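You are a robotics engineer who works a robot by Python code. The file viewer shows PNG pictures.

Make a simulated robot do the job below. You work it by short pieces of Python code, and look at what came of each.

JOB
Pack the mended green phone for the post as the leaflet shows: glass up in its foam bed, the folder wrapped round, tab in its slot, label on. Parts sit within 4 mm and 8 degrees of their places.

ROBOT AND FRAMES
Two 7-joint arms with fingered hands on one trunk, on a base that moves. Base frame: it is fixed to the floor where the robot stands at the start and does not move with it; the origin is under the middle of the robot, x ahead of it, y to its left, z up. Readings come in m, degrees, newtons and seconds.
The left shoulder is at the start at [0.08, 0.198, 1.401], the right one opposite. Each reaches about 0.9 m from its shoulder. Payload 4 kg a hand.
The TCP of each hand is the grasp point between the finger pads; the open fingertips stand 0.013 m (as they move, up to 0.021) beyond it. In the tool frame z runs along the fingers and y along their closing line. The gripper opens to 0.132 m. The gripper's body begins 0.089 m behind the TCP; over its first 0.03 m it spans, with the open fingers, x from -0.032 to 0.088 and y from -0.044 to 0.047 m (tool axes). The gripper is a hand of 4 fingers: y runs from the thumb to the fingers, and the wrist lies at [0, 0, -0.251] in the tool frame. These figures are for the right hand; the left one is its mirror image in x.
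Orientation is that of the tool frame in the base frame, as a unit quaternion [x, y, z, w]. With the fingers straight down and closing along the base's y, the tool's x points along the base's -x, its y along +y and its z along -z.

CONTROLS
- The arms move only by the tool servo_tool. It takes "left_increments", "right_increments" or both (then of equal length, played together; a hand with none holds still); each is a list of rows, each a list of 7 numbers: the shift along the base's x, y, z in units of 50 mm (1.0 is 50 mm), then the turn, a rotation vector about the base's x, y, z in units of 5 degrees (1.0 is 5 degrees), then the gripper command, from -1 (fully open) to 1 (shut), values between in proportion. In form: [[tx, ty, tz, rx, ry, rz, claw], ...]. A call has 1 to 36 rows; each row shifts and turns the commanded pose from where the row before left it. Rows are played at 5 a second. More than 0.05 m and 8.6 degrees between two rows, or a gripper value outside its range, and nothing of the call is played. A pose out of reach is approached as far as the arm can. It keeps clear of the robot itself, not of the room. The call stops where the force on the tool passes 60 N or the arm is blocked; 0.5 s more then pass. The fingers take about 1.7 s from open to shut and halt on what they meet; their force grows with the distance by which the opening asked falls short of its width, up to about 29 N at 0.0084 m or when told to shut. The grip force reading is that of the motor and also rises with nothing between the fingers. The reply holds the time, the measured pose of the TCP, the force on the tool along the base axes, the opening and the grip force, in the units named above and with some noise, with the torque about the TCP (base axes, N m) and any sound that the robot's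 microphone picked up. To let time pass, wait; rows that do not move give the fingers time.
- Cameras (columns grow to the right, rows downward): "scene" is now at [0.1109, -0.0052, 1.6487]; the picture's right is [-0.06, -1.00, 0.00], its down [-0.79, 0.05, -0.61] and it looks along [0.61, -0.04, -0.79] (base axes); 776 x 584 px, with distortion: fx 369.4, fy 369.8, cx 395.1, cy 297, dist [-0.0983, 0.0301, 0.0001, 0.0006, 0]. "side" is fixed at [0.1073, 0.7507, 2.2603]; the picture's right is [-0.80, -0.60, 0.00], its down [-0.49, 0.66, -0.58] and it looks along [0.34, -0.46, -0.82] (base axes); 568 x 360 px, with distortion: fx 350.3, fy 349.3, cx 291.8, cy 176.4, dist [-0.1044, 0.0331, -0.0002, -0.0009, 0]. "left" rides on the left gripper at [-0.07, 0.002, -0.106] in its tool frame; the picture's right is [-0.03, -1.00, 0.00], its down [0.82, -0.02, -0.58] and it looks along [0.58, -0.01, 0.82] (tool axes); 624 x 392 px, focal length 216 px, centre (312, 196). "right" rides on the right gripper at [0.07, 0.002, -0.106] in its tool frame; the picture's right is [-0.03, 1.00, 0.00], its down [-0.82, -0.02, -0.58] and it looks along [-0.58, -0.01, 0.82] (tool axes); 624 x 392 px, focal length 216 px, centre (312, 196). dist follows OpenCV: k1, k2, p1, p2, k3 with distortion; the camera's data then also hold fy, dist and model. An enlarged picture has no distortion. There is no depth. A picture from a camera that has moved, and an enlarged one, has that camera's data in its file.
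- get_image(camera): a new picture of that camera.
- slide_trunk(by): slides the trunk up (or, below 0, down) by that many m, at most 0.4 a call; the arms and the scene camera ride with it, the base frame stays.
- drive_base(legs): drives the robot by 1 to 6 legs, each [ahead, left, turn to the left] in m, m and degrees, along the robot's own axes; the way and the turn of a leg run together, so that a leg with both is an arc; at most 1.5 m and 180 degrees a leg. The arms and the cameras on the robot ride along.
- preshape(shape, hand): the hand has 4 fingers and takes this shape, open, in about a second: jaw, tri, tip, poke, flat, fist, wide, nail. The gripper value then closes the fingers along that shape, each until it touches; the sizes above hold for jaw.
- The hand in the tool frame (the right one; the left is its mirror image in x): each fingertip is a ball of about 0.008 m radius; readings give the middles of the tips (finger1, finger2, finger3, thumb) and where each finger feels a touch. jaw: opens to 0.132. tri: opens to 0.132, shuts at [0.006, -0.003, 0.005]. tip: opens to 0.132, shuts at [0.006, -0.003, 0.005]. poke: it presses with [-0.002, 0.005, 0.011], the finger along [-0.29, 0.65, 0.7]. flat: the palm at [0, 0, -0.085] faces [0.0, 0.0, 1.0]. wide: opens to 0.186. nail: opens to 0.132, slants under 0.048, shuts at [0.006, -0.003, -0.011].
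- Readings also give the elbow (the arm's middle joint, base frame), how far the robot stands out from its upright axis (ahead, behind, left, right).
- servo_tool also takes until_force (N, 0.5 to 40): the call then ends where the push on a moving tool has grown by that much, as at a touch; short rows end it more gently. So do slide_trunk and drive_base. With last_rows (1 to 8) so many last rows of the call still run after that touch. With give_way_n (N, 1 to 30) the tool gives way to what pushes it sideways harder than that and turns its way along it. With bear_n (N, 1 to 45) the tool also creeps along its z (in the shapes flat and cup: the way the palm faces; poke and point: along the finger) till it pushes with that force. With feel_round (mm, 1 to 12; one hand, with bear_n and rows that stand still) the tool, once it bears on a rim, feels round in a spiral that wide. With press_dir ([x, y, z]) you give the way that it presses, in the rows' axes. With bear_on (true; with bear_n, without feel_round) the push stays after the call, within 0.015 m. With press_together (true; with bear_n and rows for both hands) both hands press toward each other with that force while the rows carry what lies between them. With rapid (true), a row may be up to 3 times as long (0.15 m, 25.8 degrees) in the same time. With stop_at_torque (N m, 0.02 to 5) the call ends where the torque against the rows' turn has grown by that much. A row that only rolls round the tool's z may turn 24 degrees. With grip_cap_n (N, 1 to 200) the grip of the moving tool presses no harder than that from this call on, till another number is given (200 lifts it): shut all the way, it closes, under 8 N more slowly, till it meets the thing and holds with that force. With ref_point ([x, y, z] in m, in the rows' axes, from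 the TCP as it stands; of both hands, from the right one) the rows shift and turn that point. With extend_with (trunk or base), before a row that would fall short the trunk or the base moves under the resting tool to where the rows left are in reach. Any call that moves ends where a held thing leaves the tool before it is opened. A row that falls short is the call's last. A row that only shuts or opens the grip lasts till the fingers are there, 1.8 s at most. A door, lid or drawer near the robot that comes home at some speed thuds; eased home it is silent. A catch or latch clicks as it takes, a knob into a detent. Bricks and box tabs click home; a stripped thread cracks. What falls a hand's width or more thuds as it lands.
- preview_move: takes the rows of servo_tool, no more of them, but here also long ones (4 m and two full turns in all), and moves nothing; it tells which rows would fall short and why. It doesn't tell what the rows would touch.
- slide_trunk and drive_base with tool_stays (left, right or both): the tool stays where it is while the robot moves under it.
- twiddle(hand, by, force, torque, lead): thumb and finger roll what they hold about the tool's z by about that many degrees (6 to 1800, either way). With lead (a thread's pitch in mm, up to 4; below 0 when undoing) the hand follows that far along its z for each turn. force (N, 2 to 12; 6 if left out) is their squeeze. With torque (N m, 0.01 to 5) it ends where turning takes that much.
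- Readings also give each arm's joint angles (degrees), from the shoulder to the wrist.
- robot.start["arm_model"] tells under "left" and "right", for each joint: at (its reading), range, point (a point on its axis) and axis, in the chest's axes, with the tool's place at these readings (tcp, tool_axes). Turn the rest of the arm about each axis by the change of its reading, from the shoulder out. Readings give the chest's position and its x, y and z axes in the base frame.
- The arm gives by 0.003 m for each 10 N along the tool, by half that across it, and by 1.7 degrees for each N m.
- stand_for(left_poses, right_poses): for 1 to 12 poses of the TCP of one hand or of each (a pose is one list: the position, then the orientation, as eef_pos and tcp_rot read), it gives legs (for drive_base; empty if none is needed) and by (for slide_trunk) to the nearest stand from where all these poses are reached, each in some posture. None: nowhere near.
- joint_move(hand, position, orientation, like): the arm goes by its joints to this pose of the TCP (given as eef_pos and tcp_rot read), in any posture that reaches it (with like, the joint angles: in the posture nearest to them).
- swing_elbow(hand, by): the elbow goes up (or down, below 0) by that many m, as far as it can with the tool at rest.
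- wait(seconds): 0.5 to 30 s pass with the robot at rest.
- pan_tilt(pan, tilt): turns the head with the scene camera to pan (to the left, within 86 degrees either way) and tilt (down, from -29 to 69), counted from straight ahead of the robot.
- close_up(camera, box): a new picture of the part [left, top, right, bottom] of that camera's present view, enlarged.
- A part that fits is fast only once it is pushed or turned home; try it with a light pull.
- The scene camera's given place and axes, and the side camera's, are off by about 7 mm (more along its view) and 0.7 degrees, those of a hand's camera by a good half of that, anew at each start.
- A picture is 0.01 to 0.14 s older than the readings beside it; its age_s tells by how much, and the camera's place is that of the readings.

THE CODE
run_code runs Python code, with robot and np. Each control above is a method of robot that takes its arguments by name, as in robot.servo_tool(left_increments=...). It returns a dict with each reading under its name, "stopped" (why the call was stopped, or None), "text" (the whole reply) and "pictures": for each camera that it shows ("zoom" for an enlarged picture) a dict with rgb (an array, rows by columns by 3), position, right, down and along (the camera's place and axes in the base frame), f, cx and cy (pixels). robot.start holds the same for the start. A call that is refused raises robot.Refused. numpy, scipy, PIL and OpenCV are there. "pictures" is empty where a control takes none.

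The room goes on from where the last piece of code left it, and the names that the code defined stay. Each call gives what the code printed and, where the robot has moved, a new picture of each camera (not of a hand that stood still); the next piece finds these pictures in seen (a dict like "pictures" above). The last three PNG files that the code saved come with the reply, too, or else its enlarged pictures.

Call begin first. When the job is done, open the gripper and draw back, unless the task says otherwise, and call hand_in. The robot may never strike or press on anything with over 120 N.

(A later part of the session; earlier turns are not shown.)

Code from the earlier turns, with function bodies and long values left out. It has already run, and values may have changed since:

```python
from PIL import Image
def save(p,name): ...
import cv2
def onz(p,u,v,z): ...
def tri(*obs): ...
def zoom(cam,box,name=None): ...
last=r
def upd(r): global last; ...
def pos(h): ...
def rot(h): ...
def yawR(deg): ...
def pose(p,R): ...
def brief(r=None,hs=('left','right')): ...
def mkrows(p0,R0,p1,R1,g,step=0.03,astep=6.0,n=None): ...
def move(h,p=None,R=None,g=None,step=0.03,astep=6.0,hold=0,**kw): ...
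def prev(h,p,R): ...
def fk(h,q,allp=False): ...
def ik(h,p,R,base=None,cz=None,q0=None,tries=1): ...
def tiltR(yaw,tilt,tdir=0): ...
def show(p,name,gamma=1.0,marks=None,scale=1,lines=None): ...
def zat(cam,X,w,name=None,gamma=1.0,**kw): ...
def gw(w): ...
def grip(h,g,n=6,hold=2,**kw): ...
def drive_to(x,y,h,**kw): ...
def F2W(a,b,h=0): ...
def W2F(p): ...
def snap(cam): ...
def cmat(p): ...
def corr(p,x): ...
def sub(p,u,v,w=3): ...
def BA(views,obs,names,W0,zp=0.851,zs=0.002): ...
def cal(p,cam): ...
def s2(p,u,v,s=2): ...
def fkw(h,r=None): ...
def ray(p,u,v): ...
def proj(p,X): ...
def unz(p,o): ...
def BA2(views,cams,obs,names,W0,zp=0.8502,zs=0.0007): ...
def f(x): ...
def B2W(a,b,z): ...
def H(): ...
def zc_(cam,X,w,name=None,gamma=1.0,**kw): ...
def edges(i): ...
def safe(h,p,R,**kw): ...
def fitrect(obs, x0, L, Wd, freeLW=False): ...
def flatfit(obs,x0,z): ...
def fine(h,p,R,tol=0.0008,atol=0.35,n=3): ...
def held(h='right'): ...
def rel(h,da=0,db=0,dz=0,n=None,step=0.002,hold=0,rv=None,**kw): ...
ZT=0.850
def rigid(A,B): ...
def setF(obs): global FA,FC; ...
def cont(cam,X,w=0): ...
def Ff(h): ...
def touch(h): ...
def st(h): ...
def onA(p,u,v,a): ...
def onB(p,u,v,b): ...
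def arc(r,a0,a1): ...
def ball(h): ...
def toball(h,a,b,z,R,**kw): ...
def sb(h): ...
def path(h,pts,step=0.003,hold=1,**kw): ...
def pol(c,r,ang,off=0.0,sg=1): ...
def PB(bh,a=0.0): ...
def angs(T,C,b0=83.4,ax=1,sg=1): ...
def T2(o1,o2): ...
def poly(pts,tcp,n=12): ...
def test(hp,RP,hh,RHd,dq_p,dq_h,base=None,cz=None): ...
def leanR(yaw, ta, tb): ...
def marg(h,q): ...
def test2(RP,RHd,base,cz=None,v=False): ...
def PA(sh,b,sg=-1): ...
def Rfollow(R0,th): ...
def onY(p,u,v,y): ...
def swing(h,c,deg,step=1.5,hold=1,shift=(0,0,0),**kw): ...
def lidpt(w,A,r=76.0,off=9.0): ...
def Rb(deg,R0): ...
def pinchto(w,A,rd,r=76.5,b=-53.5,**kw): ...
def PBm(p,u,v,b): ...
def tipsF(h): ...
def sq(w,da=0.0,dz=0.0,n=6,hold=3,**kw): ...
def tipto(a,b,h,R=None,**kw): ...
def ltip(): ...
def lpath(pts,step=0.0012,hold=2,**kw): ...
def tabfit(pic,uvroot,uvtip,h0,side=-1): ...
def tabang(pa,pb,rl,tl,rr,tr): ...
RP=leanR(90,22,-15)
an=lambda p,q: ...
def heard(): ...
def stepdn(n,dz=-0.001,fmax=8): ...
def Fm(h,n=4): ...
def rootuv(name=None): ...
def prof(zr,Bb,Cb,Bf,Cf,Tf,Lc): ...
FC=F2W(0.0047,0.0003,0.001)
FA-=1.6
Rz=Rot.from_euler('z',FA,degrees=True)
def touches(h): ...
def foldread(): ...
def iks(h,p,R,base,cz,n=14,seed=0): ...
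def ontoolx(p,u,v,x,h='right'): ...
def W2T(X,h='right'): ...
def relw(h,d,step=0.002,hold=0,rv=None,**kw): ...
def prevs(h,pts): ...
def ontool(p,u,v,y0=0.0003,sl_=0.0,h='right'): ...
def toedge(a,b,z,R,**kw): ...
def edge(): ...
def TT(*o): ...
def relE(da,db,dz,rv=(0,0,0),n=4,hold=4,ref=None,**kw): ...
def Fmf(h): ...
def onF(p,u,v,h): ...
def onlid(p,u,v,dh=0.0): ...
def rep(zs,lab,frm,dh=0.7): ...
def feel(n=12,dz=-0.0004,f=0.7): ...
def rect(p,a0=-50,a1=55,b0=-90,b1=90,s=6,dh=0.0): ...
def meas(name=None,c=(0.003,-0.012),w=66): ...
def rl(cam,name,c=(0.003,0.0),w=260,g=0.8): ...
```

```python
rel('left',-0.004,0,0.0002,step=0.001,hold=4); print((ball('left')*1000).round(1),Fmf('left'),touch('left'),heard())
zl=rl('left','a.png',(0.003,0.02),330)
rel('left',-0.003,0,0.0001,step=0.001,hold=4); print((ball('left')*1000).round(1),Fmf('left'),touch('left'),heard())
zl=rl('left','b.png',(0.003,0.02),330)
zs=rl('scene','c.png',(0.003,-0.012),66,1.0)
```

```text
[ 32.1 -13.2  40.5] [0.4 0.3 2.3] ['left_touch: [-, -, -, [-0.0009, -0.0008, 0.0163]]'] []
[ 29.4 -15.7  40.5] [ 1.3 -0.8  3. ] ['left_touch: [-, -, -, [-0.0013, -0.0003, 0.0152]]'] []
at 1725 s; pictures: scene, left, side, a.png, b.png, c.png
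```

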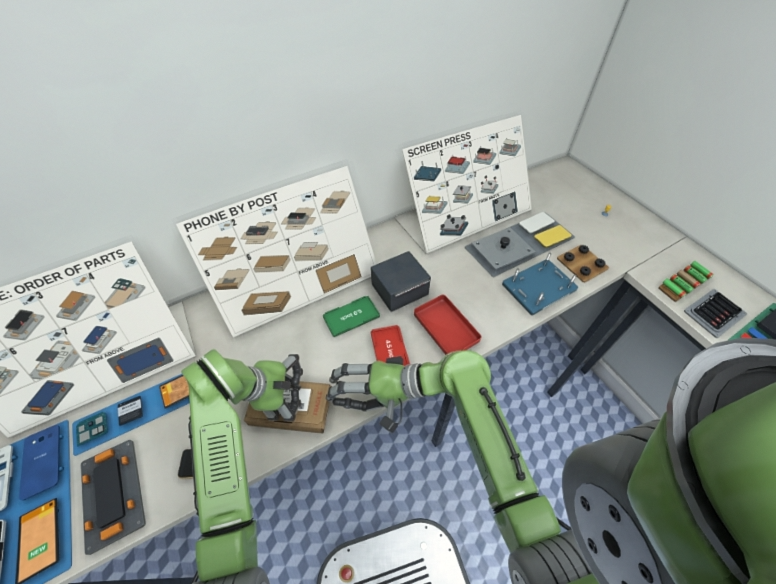

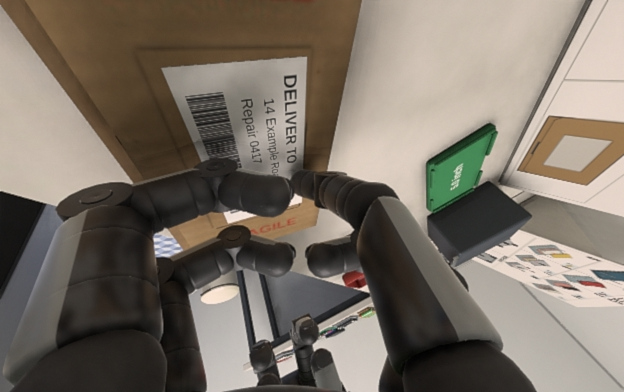

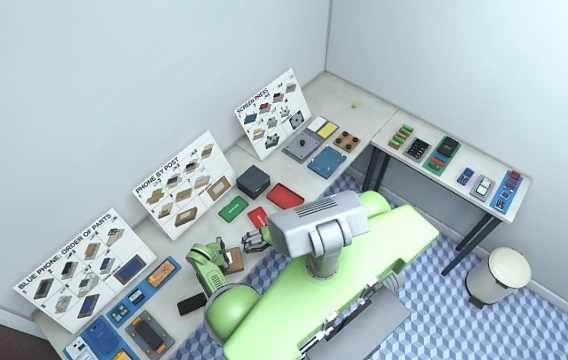

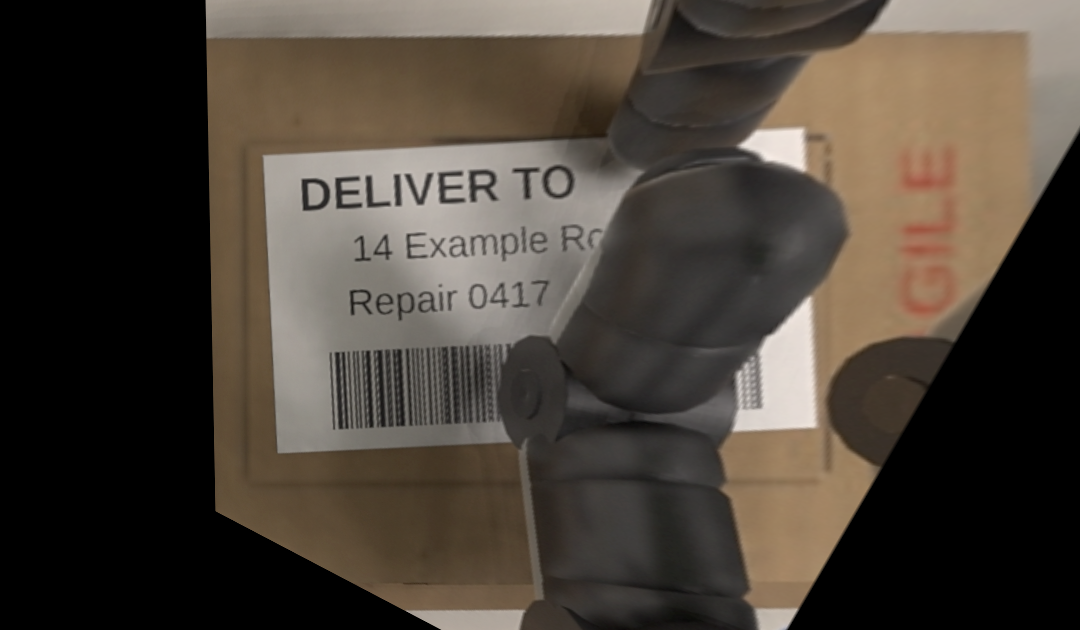

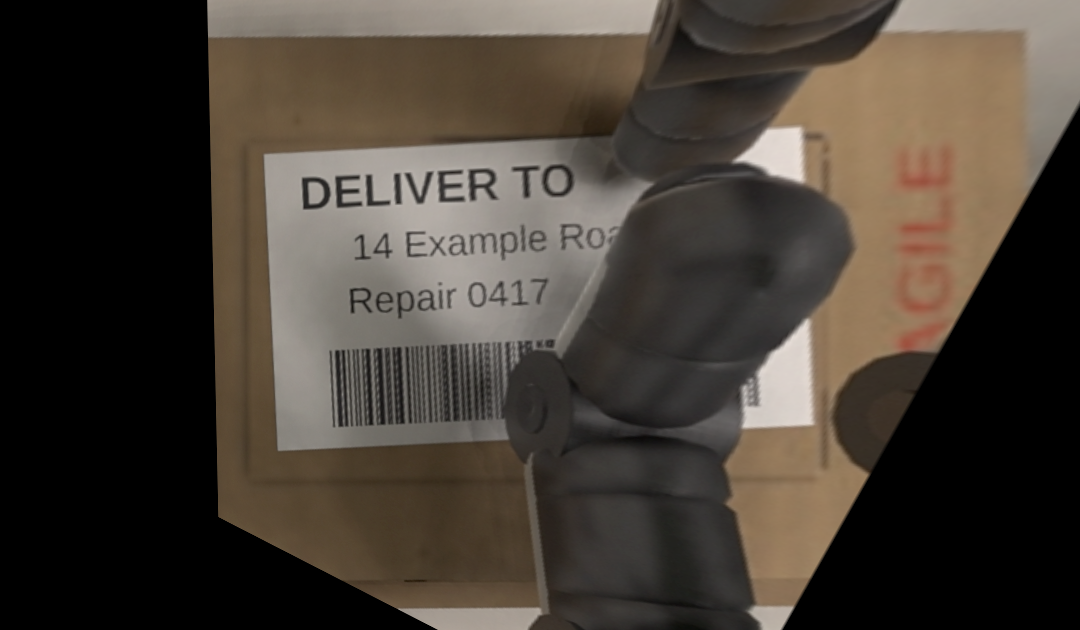

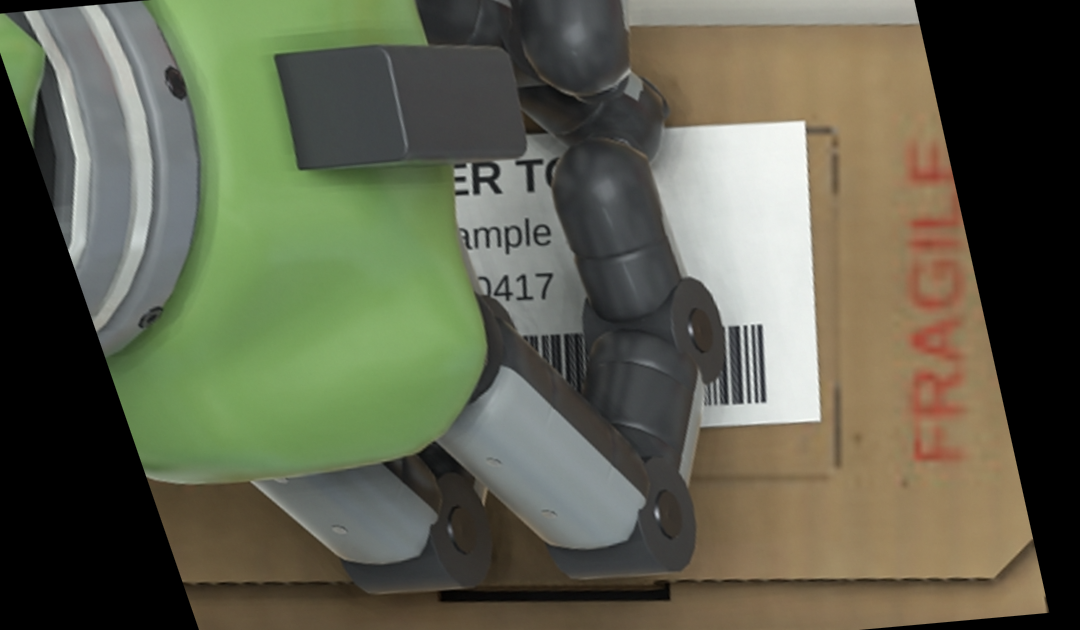

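```python
rel('left',0,0,0.0005,step=0.001,hold=5); print((ball('left')*1000).round(1),Fmf('left'),touch('left'),heard())
if Fmf('left')[2]>1.6:
    rel('left',0,0,0.0003,step=0.001,hold=5); print((ball('left')*1000).round(1),Fmf('left'),touch('left'),heard())
rel('left',-0.0015,0,0,step=0.0008,hold=5); print((ball('left')*1000).round(1),Fmf('left'),touch('left'),heard())
zl=rl('left','b.png',(0.003,0.02),330)
zs=rl('scene','c.png',(0.003,-0.012),66,1.0)
```

```text
[ 27.7 -12.8  41.5] [ 0.3 -0.   1.2] [] []
[ 28.8 -13.4  40.8] [-0.1 -0.  -0.1] [] []
at 1728 s; pictures: scene, side, b.png, c.png
```

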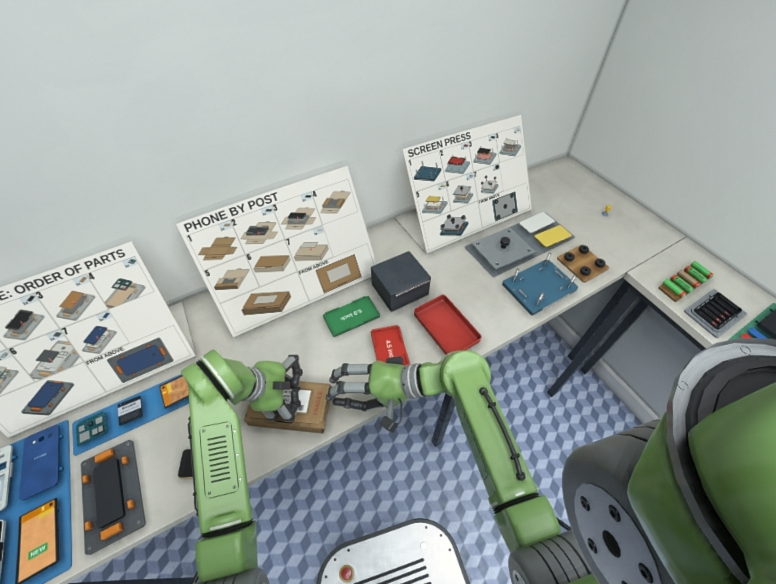

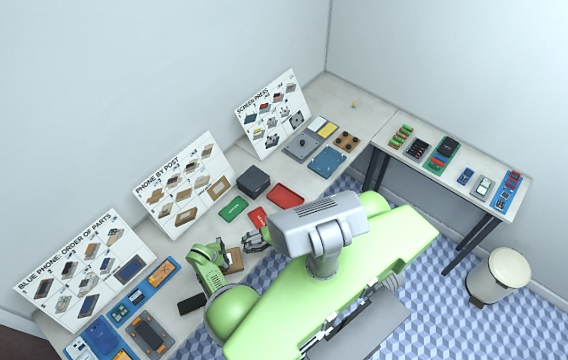

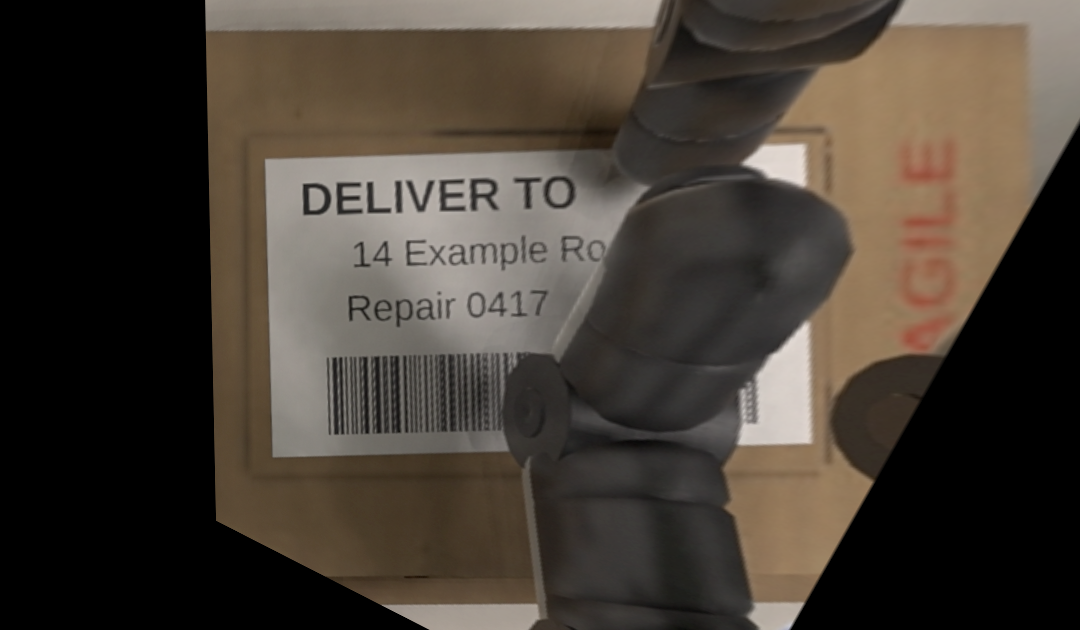

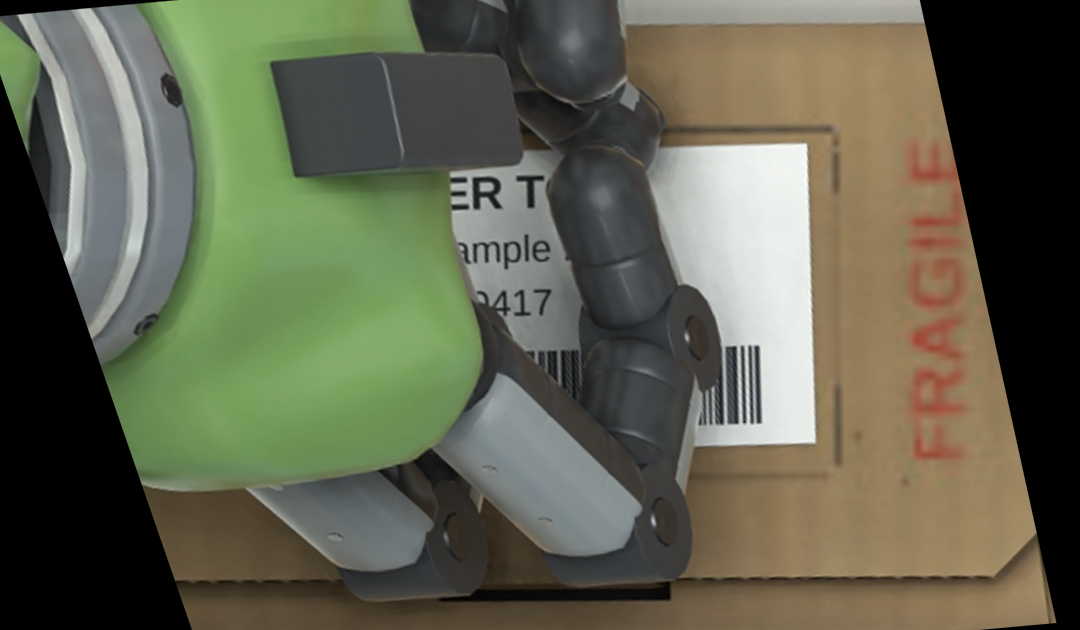

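```python
rel('left',0.0025,0,0.0015,step=0.001)
rel('left',0,0,0.02,step=0.004)
toball('left',-0.005,0.10,0.11,RP,step=0.015,hold=3)
zs=zc_('scene',F2W(0.003,0.0,0.032),66,'a.png',0.9)
im,aa,bb=rect(zs); Image.fromarray(im).save('b.png')
```

```text
at 1733 s; pictures: scene, left, side, a.png, b.png
```

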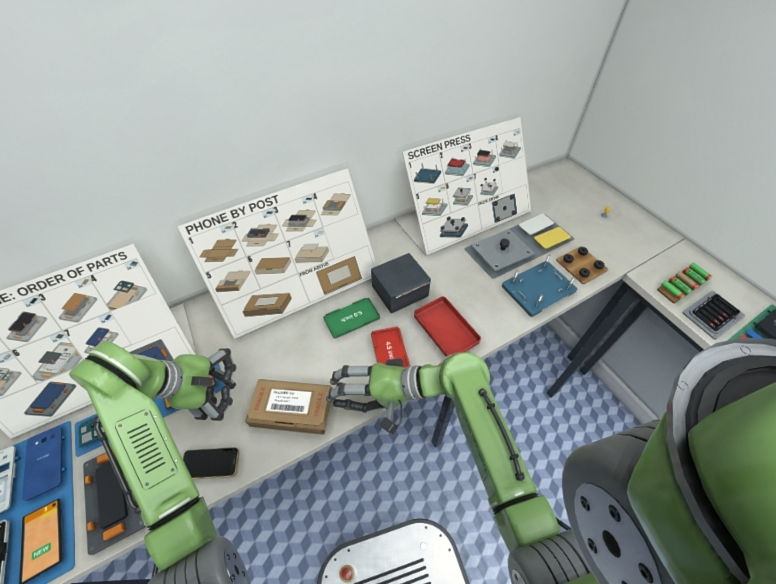

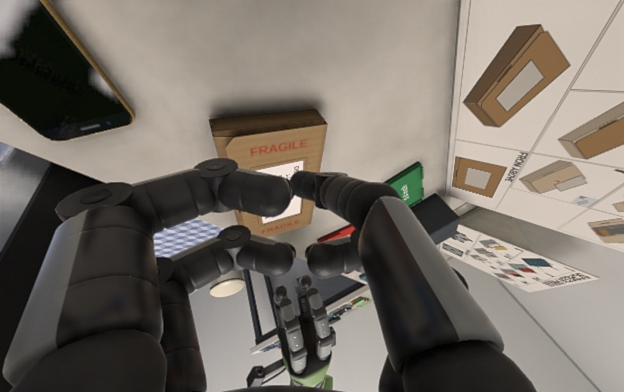

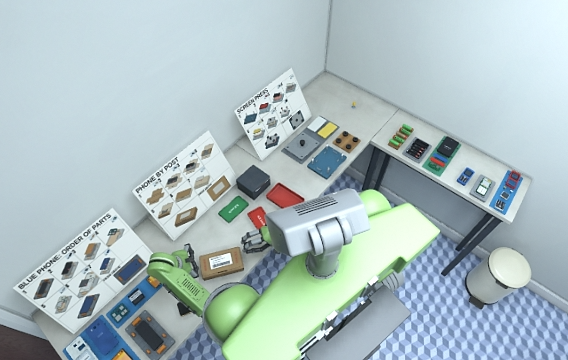

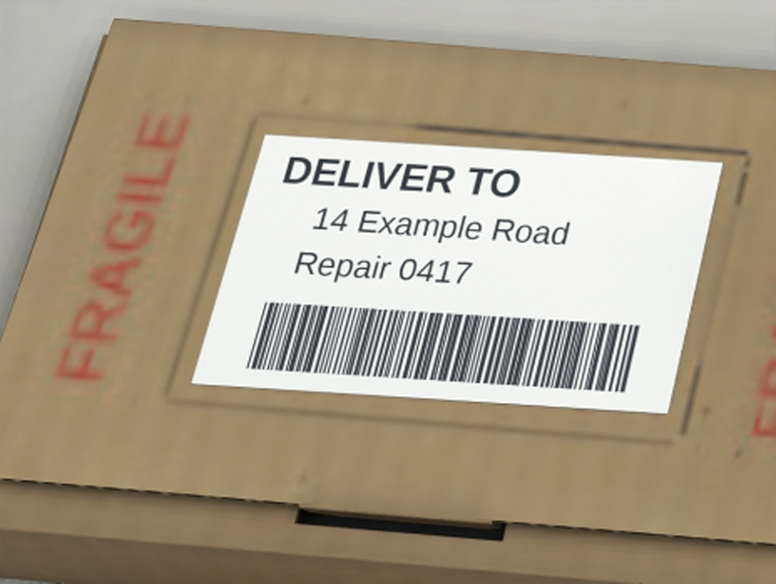

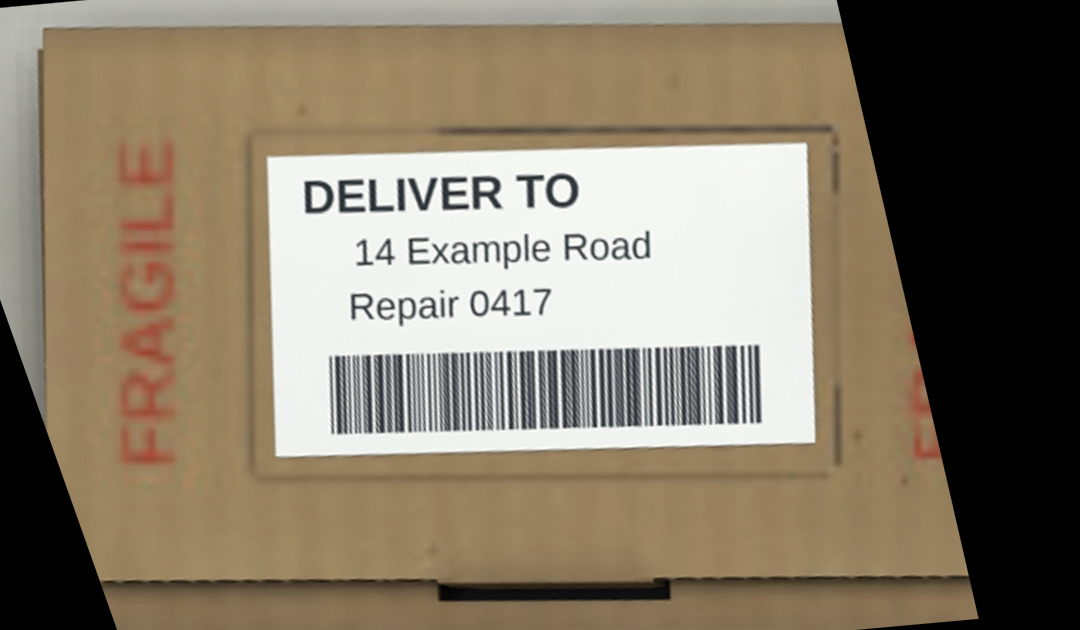

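```python
def press(a,b,fmax=7.0,hold=1.5):
    toball('left',a-0.0044,b+0.0021,0.056,RP,step=0.012)
    toball('left',a-0.0044,b+0.0021,0.044,RP,step=0.003,hold=2)
    n=0
    for i in range(14):
        rel('left',0,0,-0.0008,step=0.002,hold=4); n+=1
        f=Fmf('left'); print(' dn',(ball('left')*1000).round(1),f,bool(touch('left')),heard())
        if f[2]>fmax: break
    upd(robot.wait(seconds=hold)); print(' hold',Fmf('left'),heard())
    for i in range(n+2):
        rel('left',0,0,0.0008,step=0.002,hold=3)
        f=Fmf('left'); print(' up',(ball('left')*1000).round(1),f,bool(touch('left')),heard())
        if not touch('left') and f[2]<0.5 and ball('left')[2]>0.0425: break
    rel('left',0,0,0.01,step=0.003)
press(0.0044,-0.0005)
zl=rl('left','a.png',(0.003,0.02),330)
zr=zc_('right',F2W(-0.03,0.0,0.032),130,'b.png',0.9)
```

```text
dn [-0.3  1.8 44.2] [-0.2  0.  -0.1] False []
 dn [-1.   2.9 42.6] [-0.3  0.   0.1] False []
 dn [ 0.2  2.  42.7] [ 0.2 -0.1  0.1] False []
 dn [-0.5  2.3 42.2] [ 0.1 -0.  -0.1] False []
 dn [-0.1  3.2 41.7] [-0.   0.2 -0. ] False []
 dn [ 0.5  1.9 40.6] [ 0.  -0.1 -0.3] False []
 dn [ 0.4  1.3 40.4] [-0.   0.4  0.7] True []
 dn [-0.3  2.  39.7] [-0.7 -0.1  2.1] True ['heard: click']
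 dn [-0.6  1.9 39.4] [-0.   0.9  2.4] True []
 dn [ 0.3  2.2 39.5] [-0.1 -0.4  2.6] True []
 dn [ 0.8  2.1 39.5] [ 0.9 -0.8  4.6] True []
 dn [ 0.5  2.4 38.2] [ 0.8 -0.2  5.9] True []
 dn [ 0.8  2.3 38.3] [ 0.5 -0.4  7.3] True []
 hold [ 0.3 -1.   7.8] []
 up [ 0.3  2.1 38.6] [-0.2 -0.3  6.7] True []
 up [ 0.4  2.3 38.5] [0.3 0.1 5.6] True []
 up [ 0.7  2.3 39.7] [0.9 0.1 3.7] True []
 up [ 0.4  2.7 39.8] [ 0.3 -0.3  2.2] True []
 up [-0.6  3.2 39.5] [0.7 0.2 2.6] True []
 up [ 1.   1.3 40.8] [ 0.1 -0.4  0.7] True []
 up [ 0.2  2.4 41.2] [0.4 0.3 0.7] True ['heard: click']
 up [-0.3  2.3 41.4] [-0.2  0.   0.8] False []
 up [-0.4  2.5 41.8] [-0.5  0.1 -0. ] False []
 up [ 0.4  1.5 43.1] [ 0.1 -0.2 -0. ] False []
at 1763 s; pictures: scene, left, side, a.png, b.png
```

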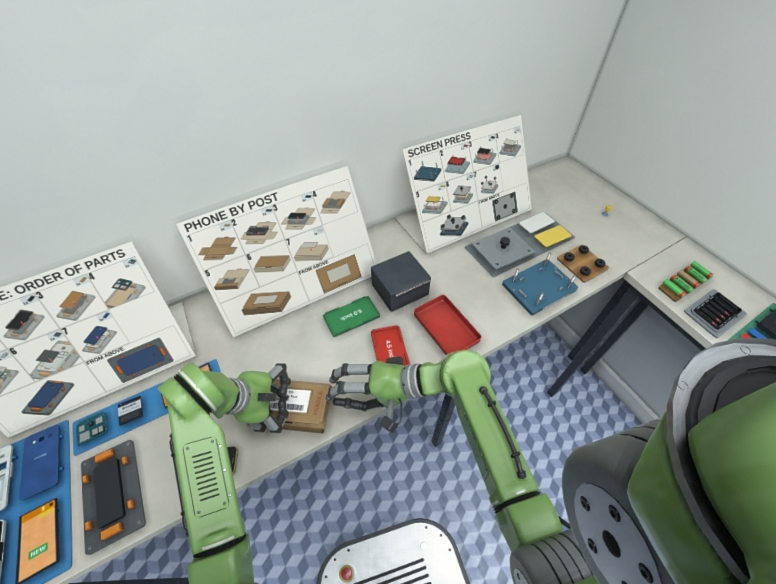

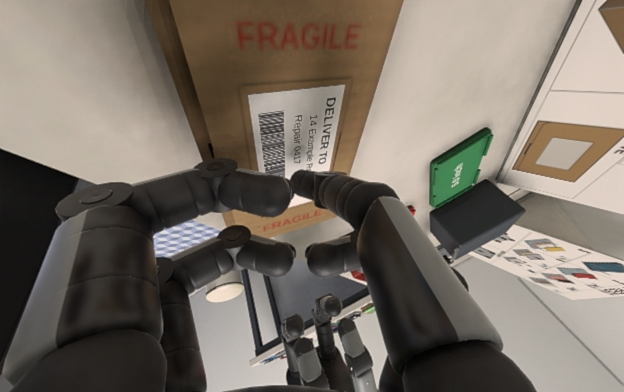

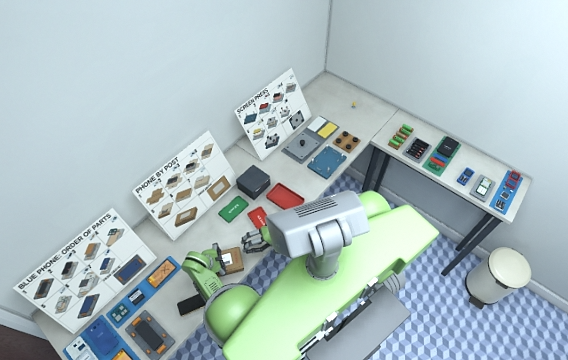

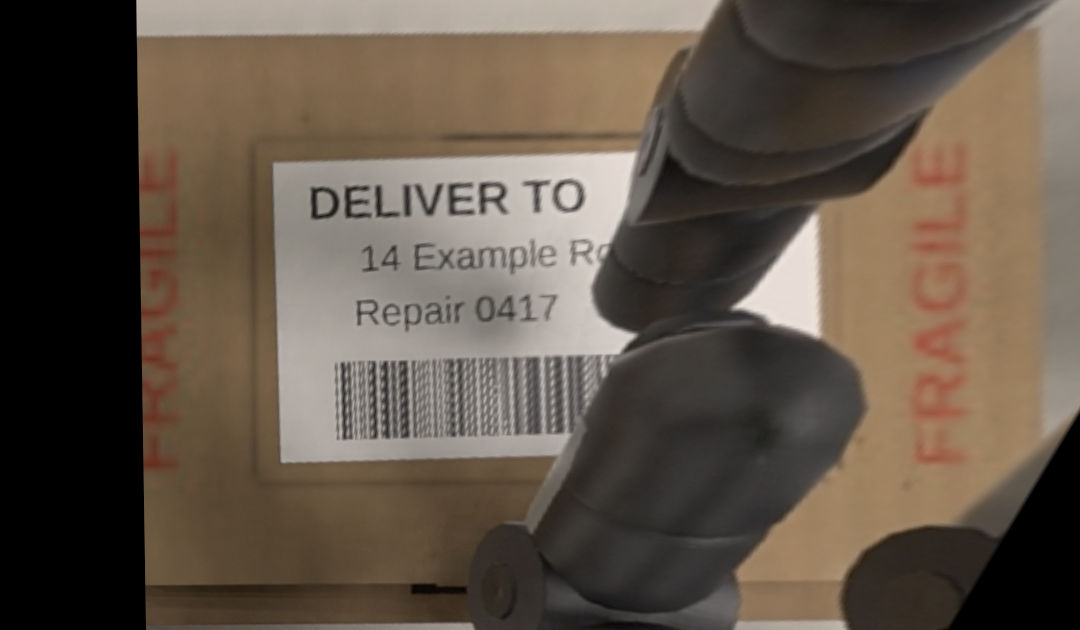

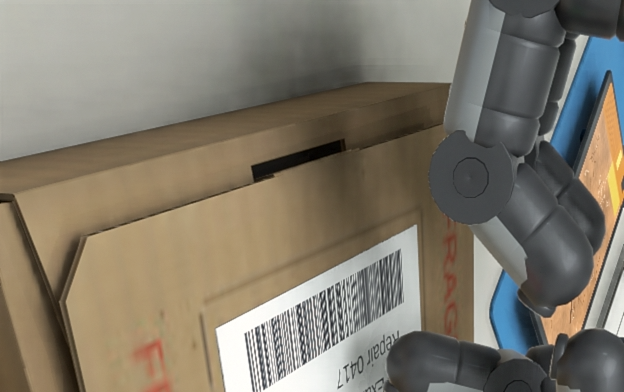

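```python
def press2(a,b,depth=0.0075,step=0.0006):
    toball('left',a-0.0044,b+0.0021,0.056,RP,step=0.012)
    toball('left',a-0.0044,b+0.0021,0.043,RP,step=0.003,hold=3)
    print('at',(ball('left')*1000).round(1),Fmf('left'),heard())
    rel('left',0,0,-depth,step=step,hold=5); print(' down',(ball('left')*1000).round(1),Fmf('left'),bool(touch('left')),heard())
    upd(robot.wait(seconds=1.5)); print(' hold',Fmf('left'),heard())
    rel('left',0,0,depth+0.001,step=step,hold=5); print(' up',(ball('left')*1000).round(1),Fmf('left'),bool(touch('left')),heard())
    rel('left',0,0,0.01,step=0.003); print(' clear',heard())
press2(0.0044,0.030)
press2(0.0044,-0.030)
zr=zc_('right',F2W(-0.04,0.0,0.032),80,'b.png',0.9)
```

```text
at [-1.2 31.4 41.4] [ 0.1 -0.1  0.2] []
 down [-1.5 31.  39.2] [-0.9  0.7  9.5] True ['heard: click']
 hold [-1.4 -0.7  9.4] []
 up [-1.9 32.6 42.6] [-0.3  0.1 -0.2] False ['heard: click']
 clear []
at [  1.3 -26.6  43.2] [ 0.3 -0.1 -0.1] []
 down [ -0.4 -26.8  39.1] [-0.5 -0.6  8.5] True ['heard: click']
 hold [-0.7 -1.1  9.3] []
 up [  1.4 -27.2  44.2] [-0.   0.   0.1] False ['heard: click']
 clear []
at 1790 s; pictures: scene, left, side, b.png
```

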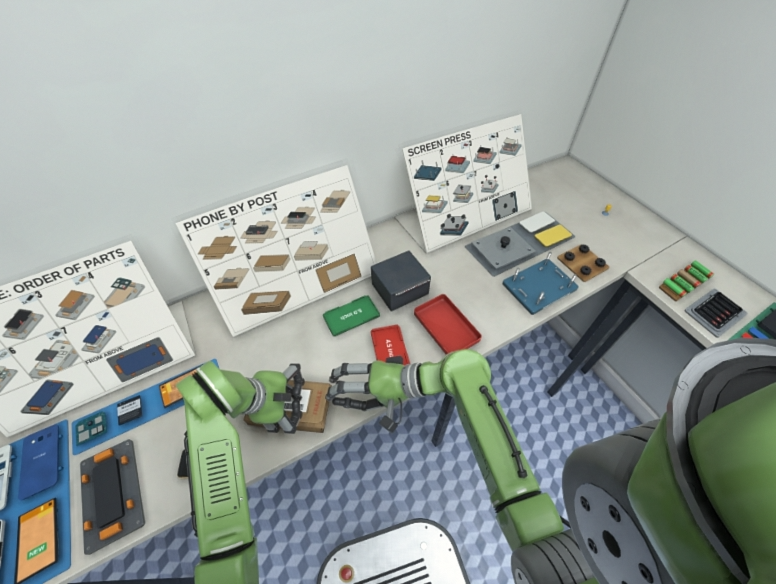

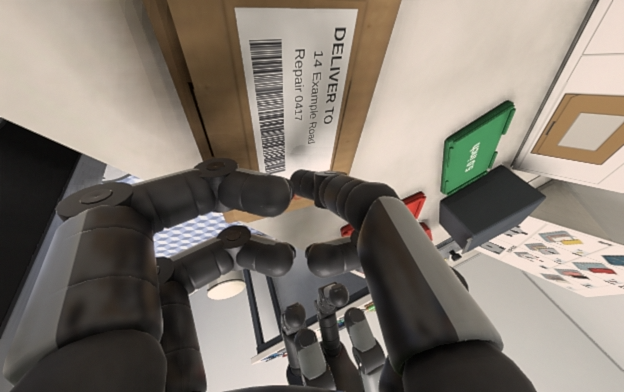

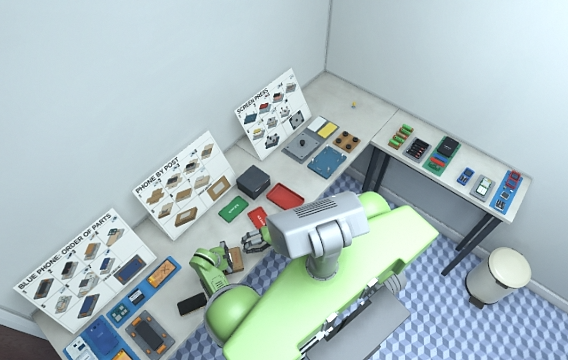

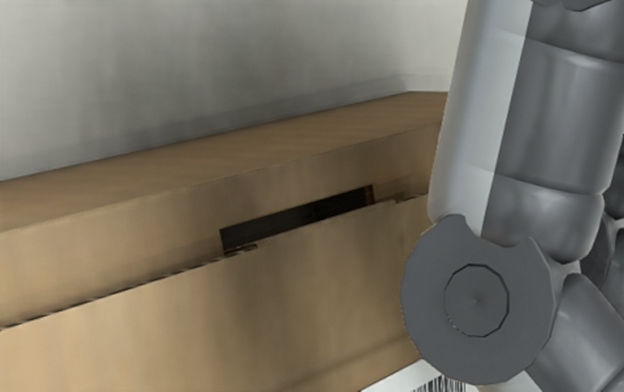

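```python
RV=tiltR(FA,64,FA+90)
print(prevs('right',[(F2W(-0.085,-0.10,0.10),RV),(F2W(-0.09,-0.06,0.05),RV)]))
safe('right',F2W(-0.085,-0.10,0.10),RV,step=0.015)
toball('left',-0.0194,0.034,0.056,RP,step=0.012)
safe('right',F2W(-0.09,-0.07,0.052),RV,step=0.01,hold=3)
print(last['right_elbow'],last['right_joint angles'])
zr=zc_('right',F2W(-0.04,-0.03,0.030),150,'a.png',0.8)
zr2=zc_('right',F2W(-0.042,-0.005,0.030),60,'b.png',0.7)
```

```text
4
every row is in reach
right fingertips at the last pose, as now bent (base frame): [[0.548, 0.52, 0.908], [0.577, 0.498, 0.907], [0.57, 0.49, 0.888], [0.542, 0.512, 0.888]]
[0.1249, 0.2898, 1.1171] [-20.0, -47.4, 47.6, 77.1, 80.3, -54.4, -68.2]
at 1796 s; pictures: scene, right, left, side, a.png, b.png
```

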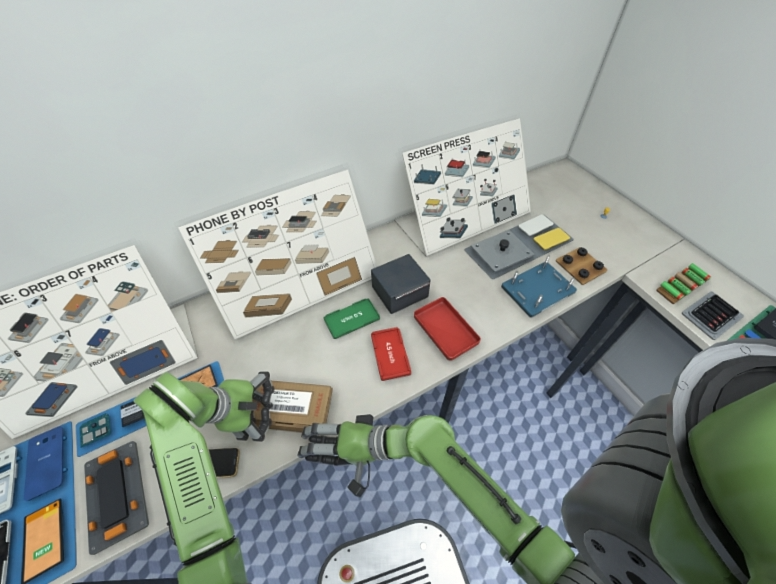

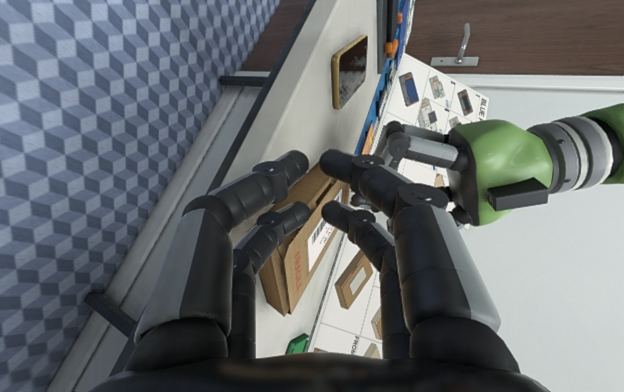

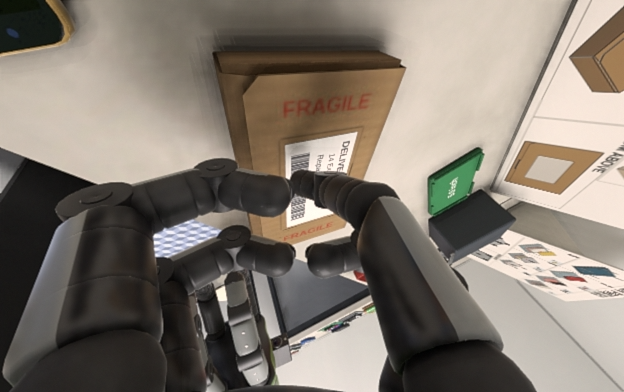

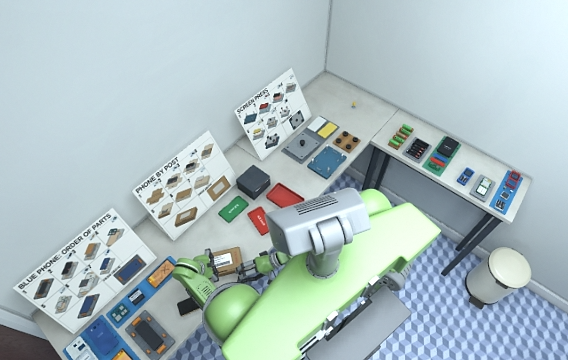

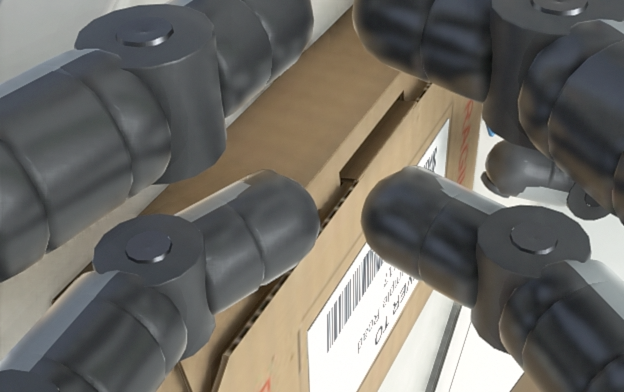

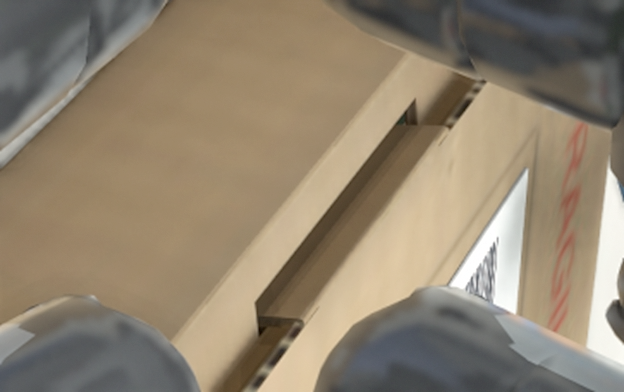

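```python
PT=F2W(-0.042,-0.005,0.030)
uvc=proj(snap('right'),PT[None])[0]; print(uvc)
BOX=[float(uvc[0]-30),float(uvc[1]-18.85),float(uvc[0]+30),float(uvc[1]+18.85)]
def shot():
    return robot.close_up(camera='right',box=BOX)['pictures']['zoom']
def gray(p): return cv2.GaussianBlur(cv2.cvtColor(np.asarray(p['rgb']),cv2.COLOR_RGB2GRAY).astype(np.float32),(0,0),1.0)
ref=shot(); g0=gray(ref); show(ref,'a.png',0.7)
print(ref['f'],np.linalg.norm(ref['position']-PT))
```

```text
[320.6114 190.8606]
2240.5 0.2107382613953677
at 1796 s; pictures: a.png
```

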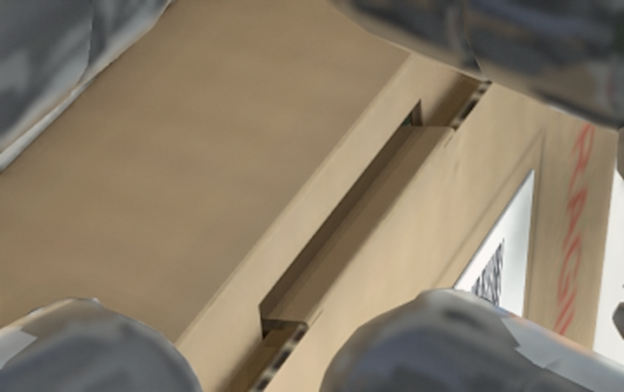

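```python
TPL={'lid':(455,84,492,128),'slotL':(398,88,424,116),'slotR':(246,292,272,318)}
def track(p):
    g=gray(p); o={}
    for k,(l,t,r_,b) in TPL.items():
        T=g0[t:b,l:r_]; L,Tt=max(l-55,0),max(t-25,0); S=g[Tt:b+25,L:r_+25]
        m=cv2.matchTemplate(S,T,cv2.TM_CCOEFF_NORMED); y,x=np.unravel_index(m.argmax(),m.shape)
        o[k]=(int(x+L-l),int(y+Tt-t),round(float(m.max()),2))
    return o
toball('left',-0.0194,0.034,0.0435,RP,step=0.003,hold=3)
log=[]
def stepx(dz,tag):
    rel('left',0,0,dz,step=0.002,hold=4); f=Fmf('left'); hd=heard(); t=bool(touch('left')); z=ball('left')[2]*1000
    p=shot(); log.append((tag,p,f,hd)); print(tag,'%.1f'%z,f,t,hd,track(p)); return f
for i in range(22):
    f=stepx(-0.0004,'dn%d'%i)
    if f[2]>4.5: break
n=i+1
for i in range(n+2):
    f=stepx(0.0004,'up%d'%i)
rel('left',0,0,0.006,step=0.003)
k=[i for i,l in enumerate(log) if l[0].startswith('dn')][-1]
show(log[k][1],'a.png',0.7); show(log[-1][1],'b.png',0.7)
```

```text
dn0 43.4 [ 0.2 -0.1 -0. ] False [] {'lid': (-8, 1, 1.0), 'slotL': (-8, 1, 1.0), 'slotR': (-9, 1, 1.0)}
dn1 43.4 [ 0.1 -0.2 -0. ] False [] {'lid': (-8, 1, 1.0), 'slotL': (-8, 1, 1.0), 'slotR': (-10, 2, 1.0)}
dn2 41.9 [-0.4 -0.1  0.2] False [] {'lid': (-9, 1, 1.0), 'slotL': (-8, 1, 1.0), 'slotR': (-10, 2, 1.0)}
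dn3 41.5 [0.1 0.1 0.9] True [] {'lid': (-9, 1, 1.0), 'slotL': (-8, 0, 1.0), 'slotR': (-9, 1, 1.0)}
dn4 42.1 [0.1 0.  0.4] True [] {'lid': (-9, 2, 1.0), 'slotL': (-9, 2, 1.0), 'slotR': (-10, 3, 1.0)}
dn5 41.8 [ 0.  -0.2  1. ] True [] {'lid': (-9, 0, 1.0), 'slotL': (-8, 1, 1.0), 'slotR': (-9, 1, 1.0)}
dn6 39.7 [-0.4  0.4  1.3] True ['heard: click'] {'lid': (-29, -8, 0.92), 'slotL': (-11, 2, 0.99), 'slotR': (-13, 3, 0.99)}
dn7 39.9 [-0.4  0.1  1. ] True [] {'lid': (-24, -8, 0.96), 'slotL': (-10, 1, 0.99), 'slotR': (-11, 1, 0.99)}
dn8 39.7 [ 0.2 -0.4  1.3] True [] {'lid': (-27, -9, 0.93), 'slotL': (-10, 0, 0.99), 'slotR': (-12, 1, 1.0)}
dn9 39.8 [ 0.7 -0.4  2.3] True [] {'lid': (-36, -14, 0.73), 'slotL': (-10, -1, 0.97), 'slotR': (-13, 1, 0.99)}
dn10 39.6 [ 0.8 -0.3  1.9] True [] {'lid': (-36, -14, 0.74), 'slotL': (-11, 0, 0.97), 'slotR': (-13, 0, 0.99)}
dn11 39.6 [ 0.1 -0.4  2. ] True [] {'lid': (-36, -14, 0.74), 'slotL': (-11, 0, 0.97), 'slotR': (-13, 0, 0.99)}
dn12 39.3 [-0.6 -0.5  3.4] True [] {'lid': (-37, -13, 0.73), 'slotL': (-12, 1, 0.97), 'slotR': (-14, 2, 0.99)}
dn13 39.3 [-0.8 -0.6  3.7] True [] {'lid': (-37, -13, 0.73), 'slotL': (-11, 0, 0.97), 'slotR': (-14, 2, 0.99)}
dn14 39.4 [-0.9 -0.4  3.6] True [] {'lid': (-37, -13, 0.73), 'slotL': (-12, 1, 0.97), 'slotR': (-14, 2, 0.99)}
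dn15 38.6 [-1.2 -0.8  5.2] True [] {'lid': (-38, -12, 0.73), 'slotL': (-12, 1, 0.97), 'slotR': (-14, 2, 0.99)}
up0 38.6 [-0.5 -0.7  5.2] True [] {'lid': (-37, -12, 0.73), 'slotL': (-12, 2, 0.97), 'slotR': (-14, 2, 0.99)}
up1 38.8 [-1.  -0.5  4.2] True [] {'lid': (-38, -12, 0.73), 'slotL': (-12, 1, 0.97), 'slotR': (-14, 2, 0.99)}
up2 38.7 [-1.4 -0.8  3.5] True [] {'lid': (-37, -12, 0.73), 'slotL': (-12, 2, 0.98), 'slotR': (-14, 3, 0.99)}
up3 38.7 [-0.6 -0.   2.7] True [] {'lid': (-37, -12, 0.73), 'slotL': (-12, 2, 0.98), 'slotR': (-14, 3, 0.99)}
up4 40.8 [0.  0.1 2.1] True [] {'lid': (-36, -12, 0.74), 'slotL': (-11, 1, 0.97), 'slotR': (-13, 2, 0.99)}
up5 40.6 [0.1 0.1 0.9] True [] {'lid': (-34, -11, 0.79), 'slotL': (-10, 0, 0.98), 'slotR': (-13, 2, 0.99)}
up6 40.9 [-0.3 -0.1  0.9] True [] {'lid': (-28, -9, 0.91), 'slotL': (-10, 1, 0.99), 'slotR': (-12, 2, 1.0)}
up7 40.9 [ 0.2 -0.5  1.3] True [] {'lid': (-29, -9, 0.91), 'slotL': (-10, 1, 0.99), 'slotR': (-12, 2, 0.99)}
up8 41.5 [0.2 0.1 1. ] True [] {'lid': (-19, -3, 0.99), 'slotL': (-9, 1, 0.99), 'slotR': (-10, 1, 1.0)}
up9 41.1 [0.3 0.  0.6] True ['heard: click'] {'lid': (-15, -1, 1.0), 'slotL': (-8, 1, 1.0), 'slotR': (-10, 2, 1.0)}
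up10 41.1 [-0.   0.3  0.8] True [] {'lid': (-11, 1, 1.0), 'slotL': (-8, 2, 1.0), 'slotR': (-9, 2, 1.0)}
up11 41.0 [ 0.2 -0.1  0.3] False [] {'lid': (-10, 1, 1.0), 'slotL': (-8, 1, 1.0), 'slotR': (-9, 1, 1.0)}
up12 41.0 [ 0.1 -0.  -0.1] False [] {'lid': (-10, 1, 1.0), 'slotL': (-8, 1, 1.0), 'slotR': (-9, 1, 1.0)}
up13 42.0 [ 0.1 -0.2  0.2] False [] {'lid': (-10, 2, 1.0), 'slotL': (-8, 1, 1.0), 'slotR': (-9, 1, 1.0)}
up14 42.4 [ 0.1  0.2 -0.1] False [] {'lid': (-10, 1, 1.0), 'slotL': (-8, 1, 1.0), 'slotR': (-9, 1, 1.0)}
up15 44.8 [0.2 0.1 0.2] False [] {'lid': (-10, 1, 1.0), 'slotL': (-8, 1, 1.0), 'slotR': (-9, 1, 1.0)}
up16 44.9 [-0.2 -0.1 -0. ] False [] {'lid': (-9, 1, 1.0), 'slotL': (-8, 2, 1.0), 'slotR': (-9, 1, 1.0)}
up17 43.6 [ 0.  -0.2  0.1] False [] {'lid': (-9, 1, 1.0), 'slotL': (-8, 2, 1.0), 'slotR': (-9, 1, 1.0)}
at 1837 s; pictures: scene, left, side, a.png, b.png
```

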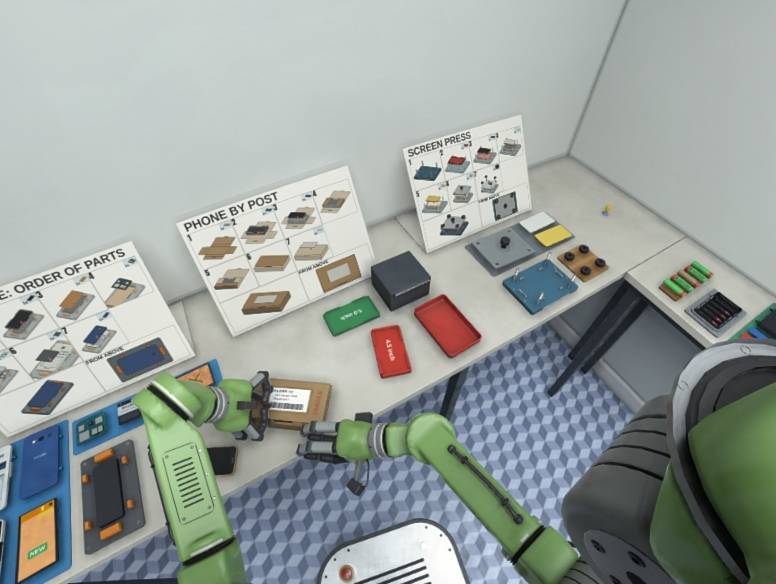

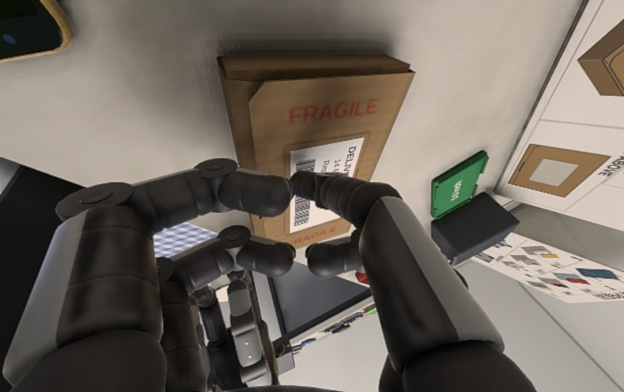

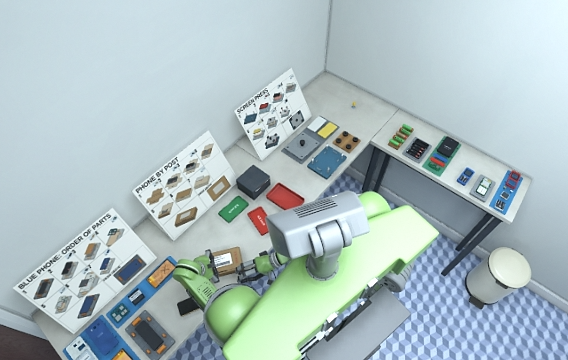

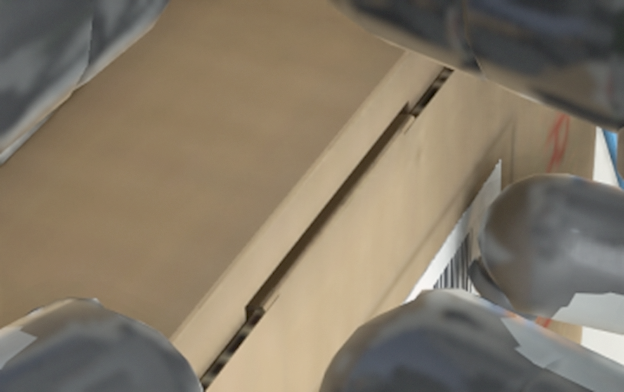

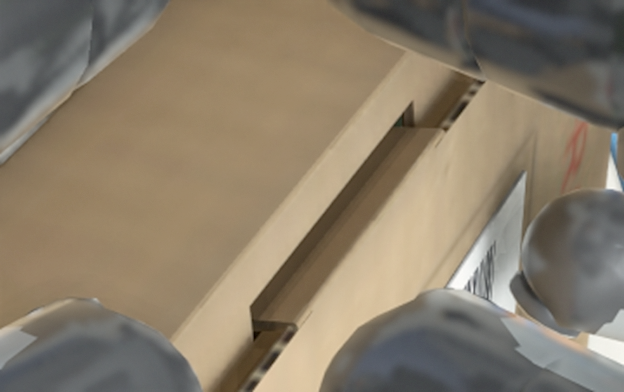

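```python
def track2(p):
    g=gray(p); o={}
    for k,(l,t,r_,b) in TPL.items():
        T=g0[t:b,l:r_]; L,Tt=max(l-70,0),max(t-30,0); S=g[Tt:b+30,L:r_+40]
        m=cv2.matchTemplate(S,T,cv2.TM_CCOEFF_NORMED); y,x=np.unravel_index(m.argmax(),m.shape)
        sx=sy=0
        if 0<x<m.shape[1]-1: sx=0.5*(m[y,x-1]-m[y,x+1])/(m[y,x-1]-2*m[y,x]+m[y,x+1])
        if 0<y<m.shape[0]-1: sy=0.5*(m[y-1,x]-m[y+1,x])/(m[y-1,x]-2*m[y,x]+m[y+1,x])
        o[k]=np.array([x+sx+L-l,y+sy+Tt-t])
    return (o['lid']-o['slotL']).round(1),o['slotL'].round(1)
toball('left',-0.0194,0.034,0.0432,RP,step=0.003,hold=4)
print((ball('left')*1000).round(1),Fmf('left'),track2(shot()))
def tstep(by,tag):
    try: upd(robot.slide_trunk(by=by))
    except robot.Refused as e: print('refused',e); raise
    hd=heard(); upd(robot.wait(seconds=0.8)); hd=hd+heard(); f=Fmf('left')
    d,s=track2(shot()); print(tag,'%.1f'%(ball('left')[2]*1000),last['chest position'][2],f,bool(touch('left')),hd,d,s); return d,hd
for i in range(4): tstep(-0.0003,'dn%d'%i)
```

```text
[-19.   33.4  44.1] [-0.1  0.1  0.1] (array([-1.2, -0.7]), array([-8.1,  1.5]))
dn0 43.6 1.3827 [-0.1  0.1 -0. ] False [] [-1.6  0.3] [-7.9  1.1]
dn1 43.7 1.3827 [-0.3 -0.1 -0.1] False [] [-1.6 -0.5] [-7.9  1.2]
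dn2 43.6 1.3827 [ 0.  -0.  -0.2] False [] [-1.7 -0.6] [3.2 0.3]
dn3 42.7 1.3827 [0.2 0.2 0.1] False [] [-1.7  0.3] [5.7 4.7]
at 1845 s; pictures: scene, left, side, 2427_zoom.png, 2430_zoom.png, 2433_zoom.png
```

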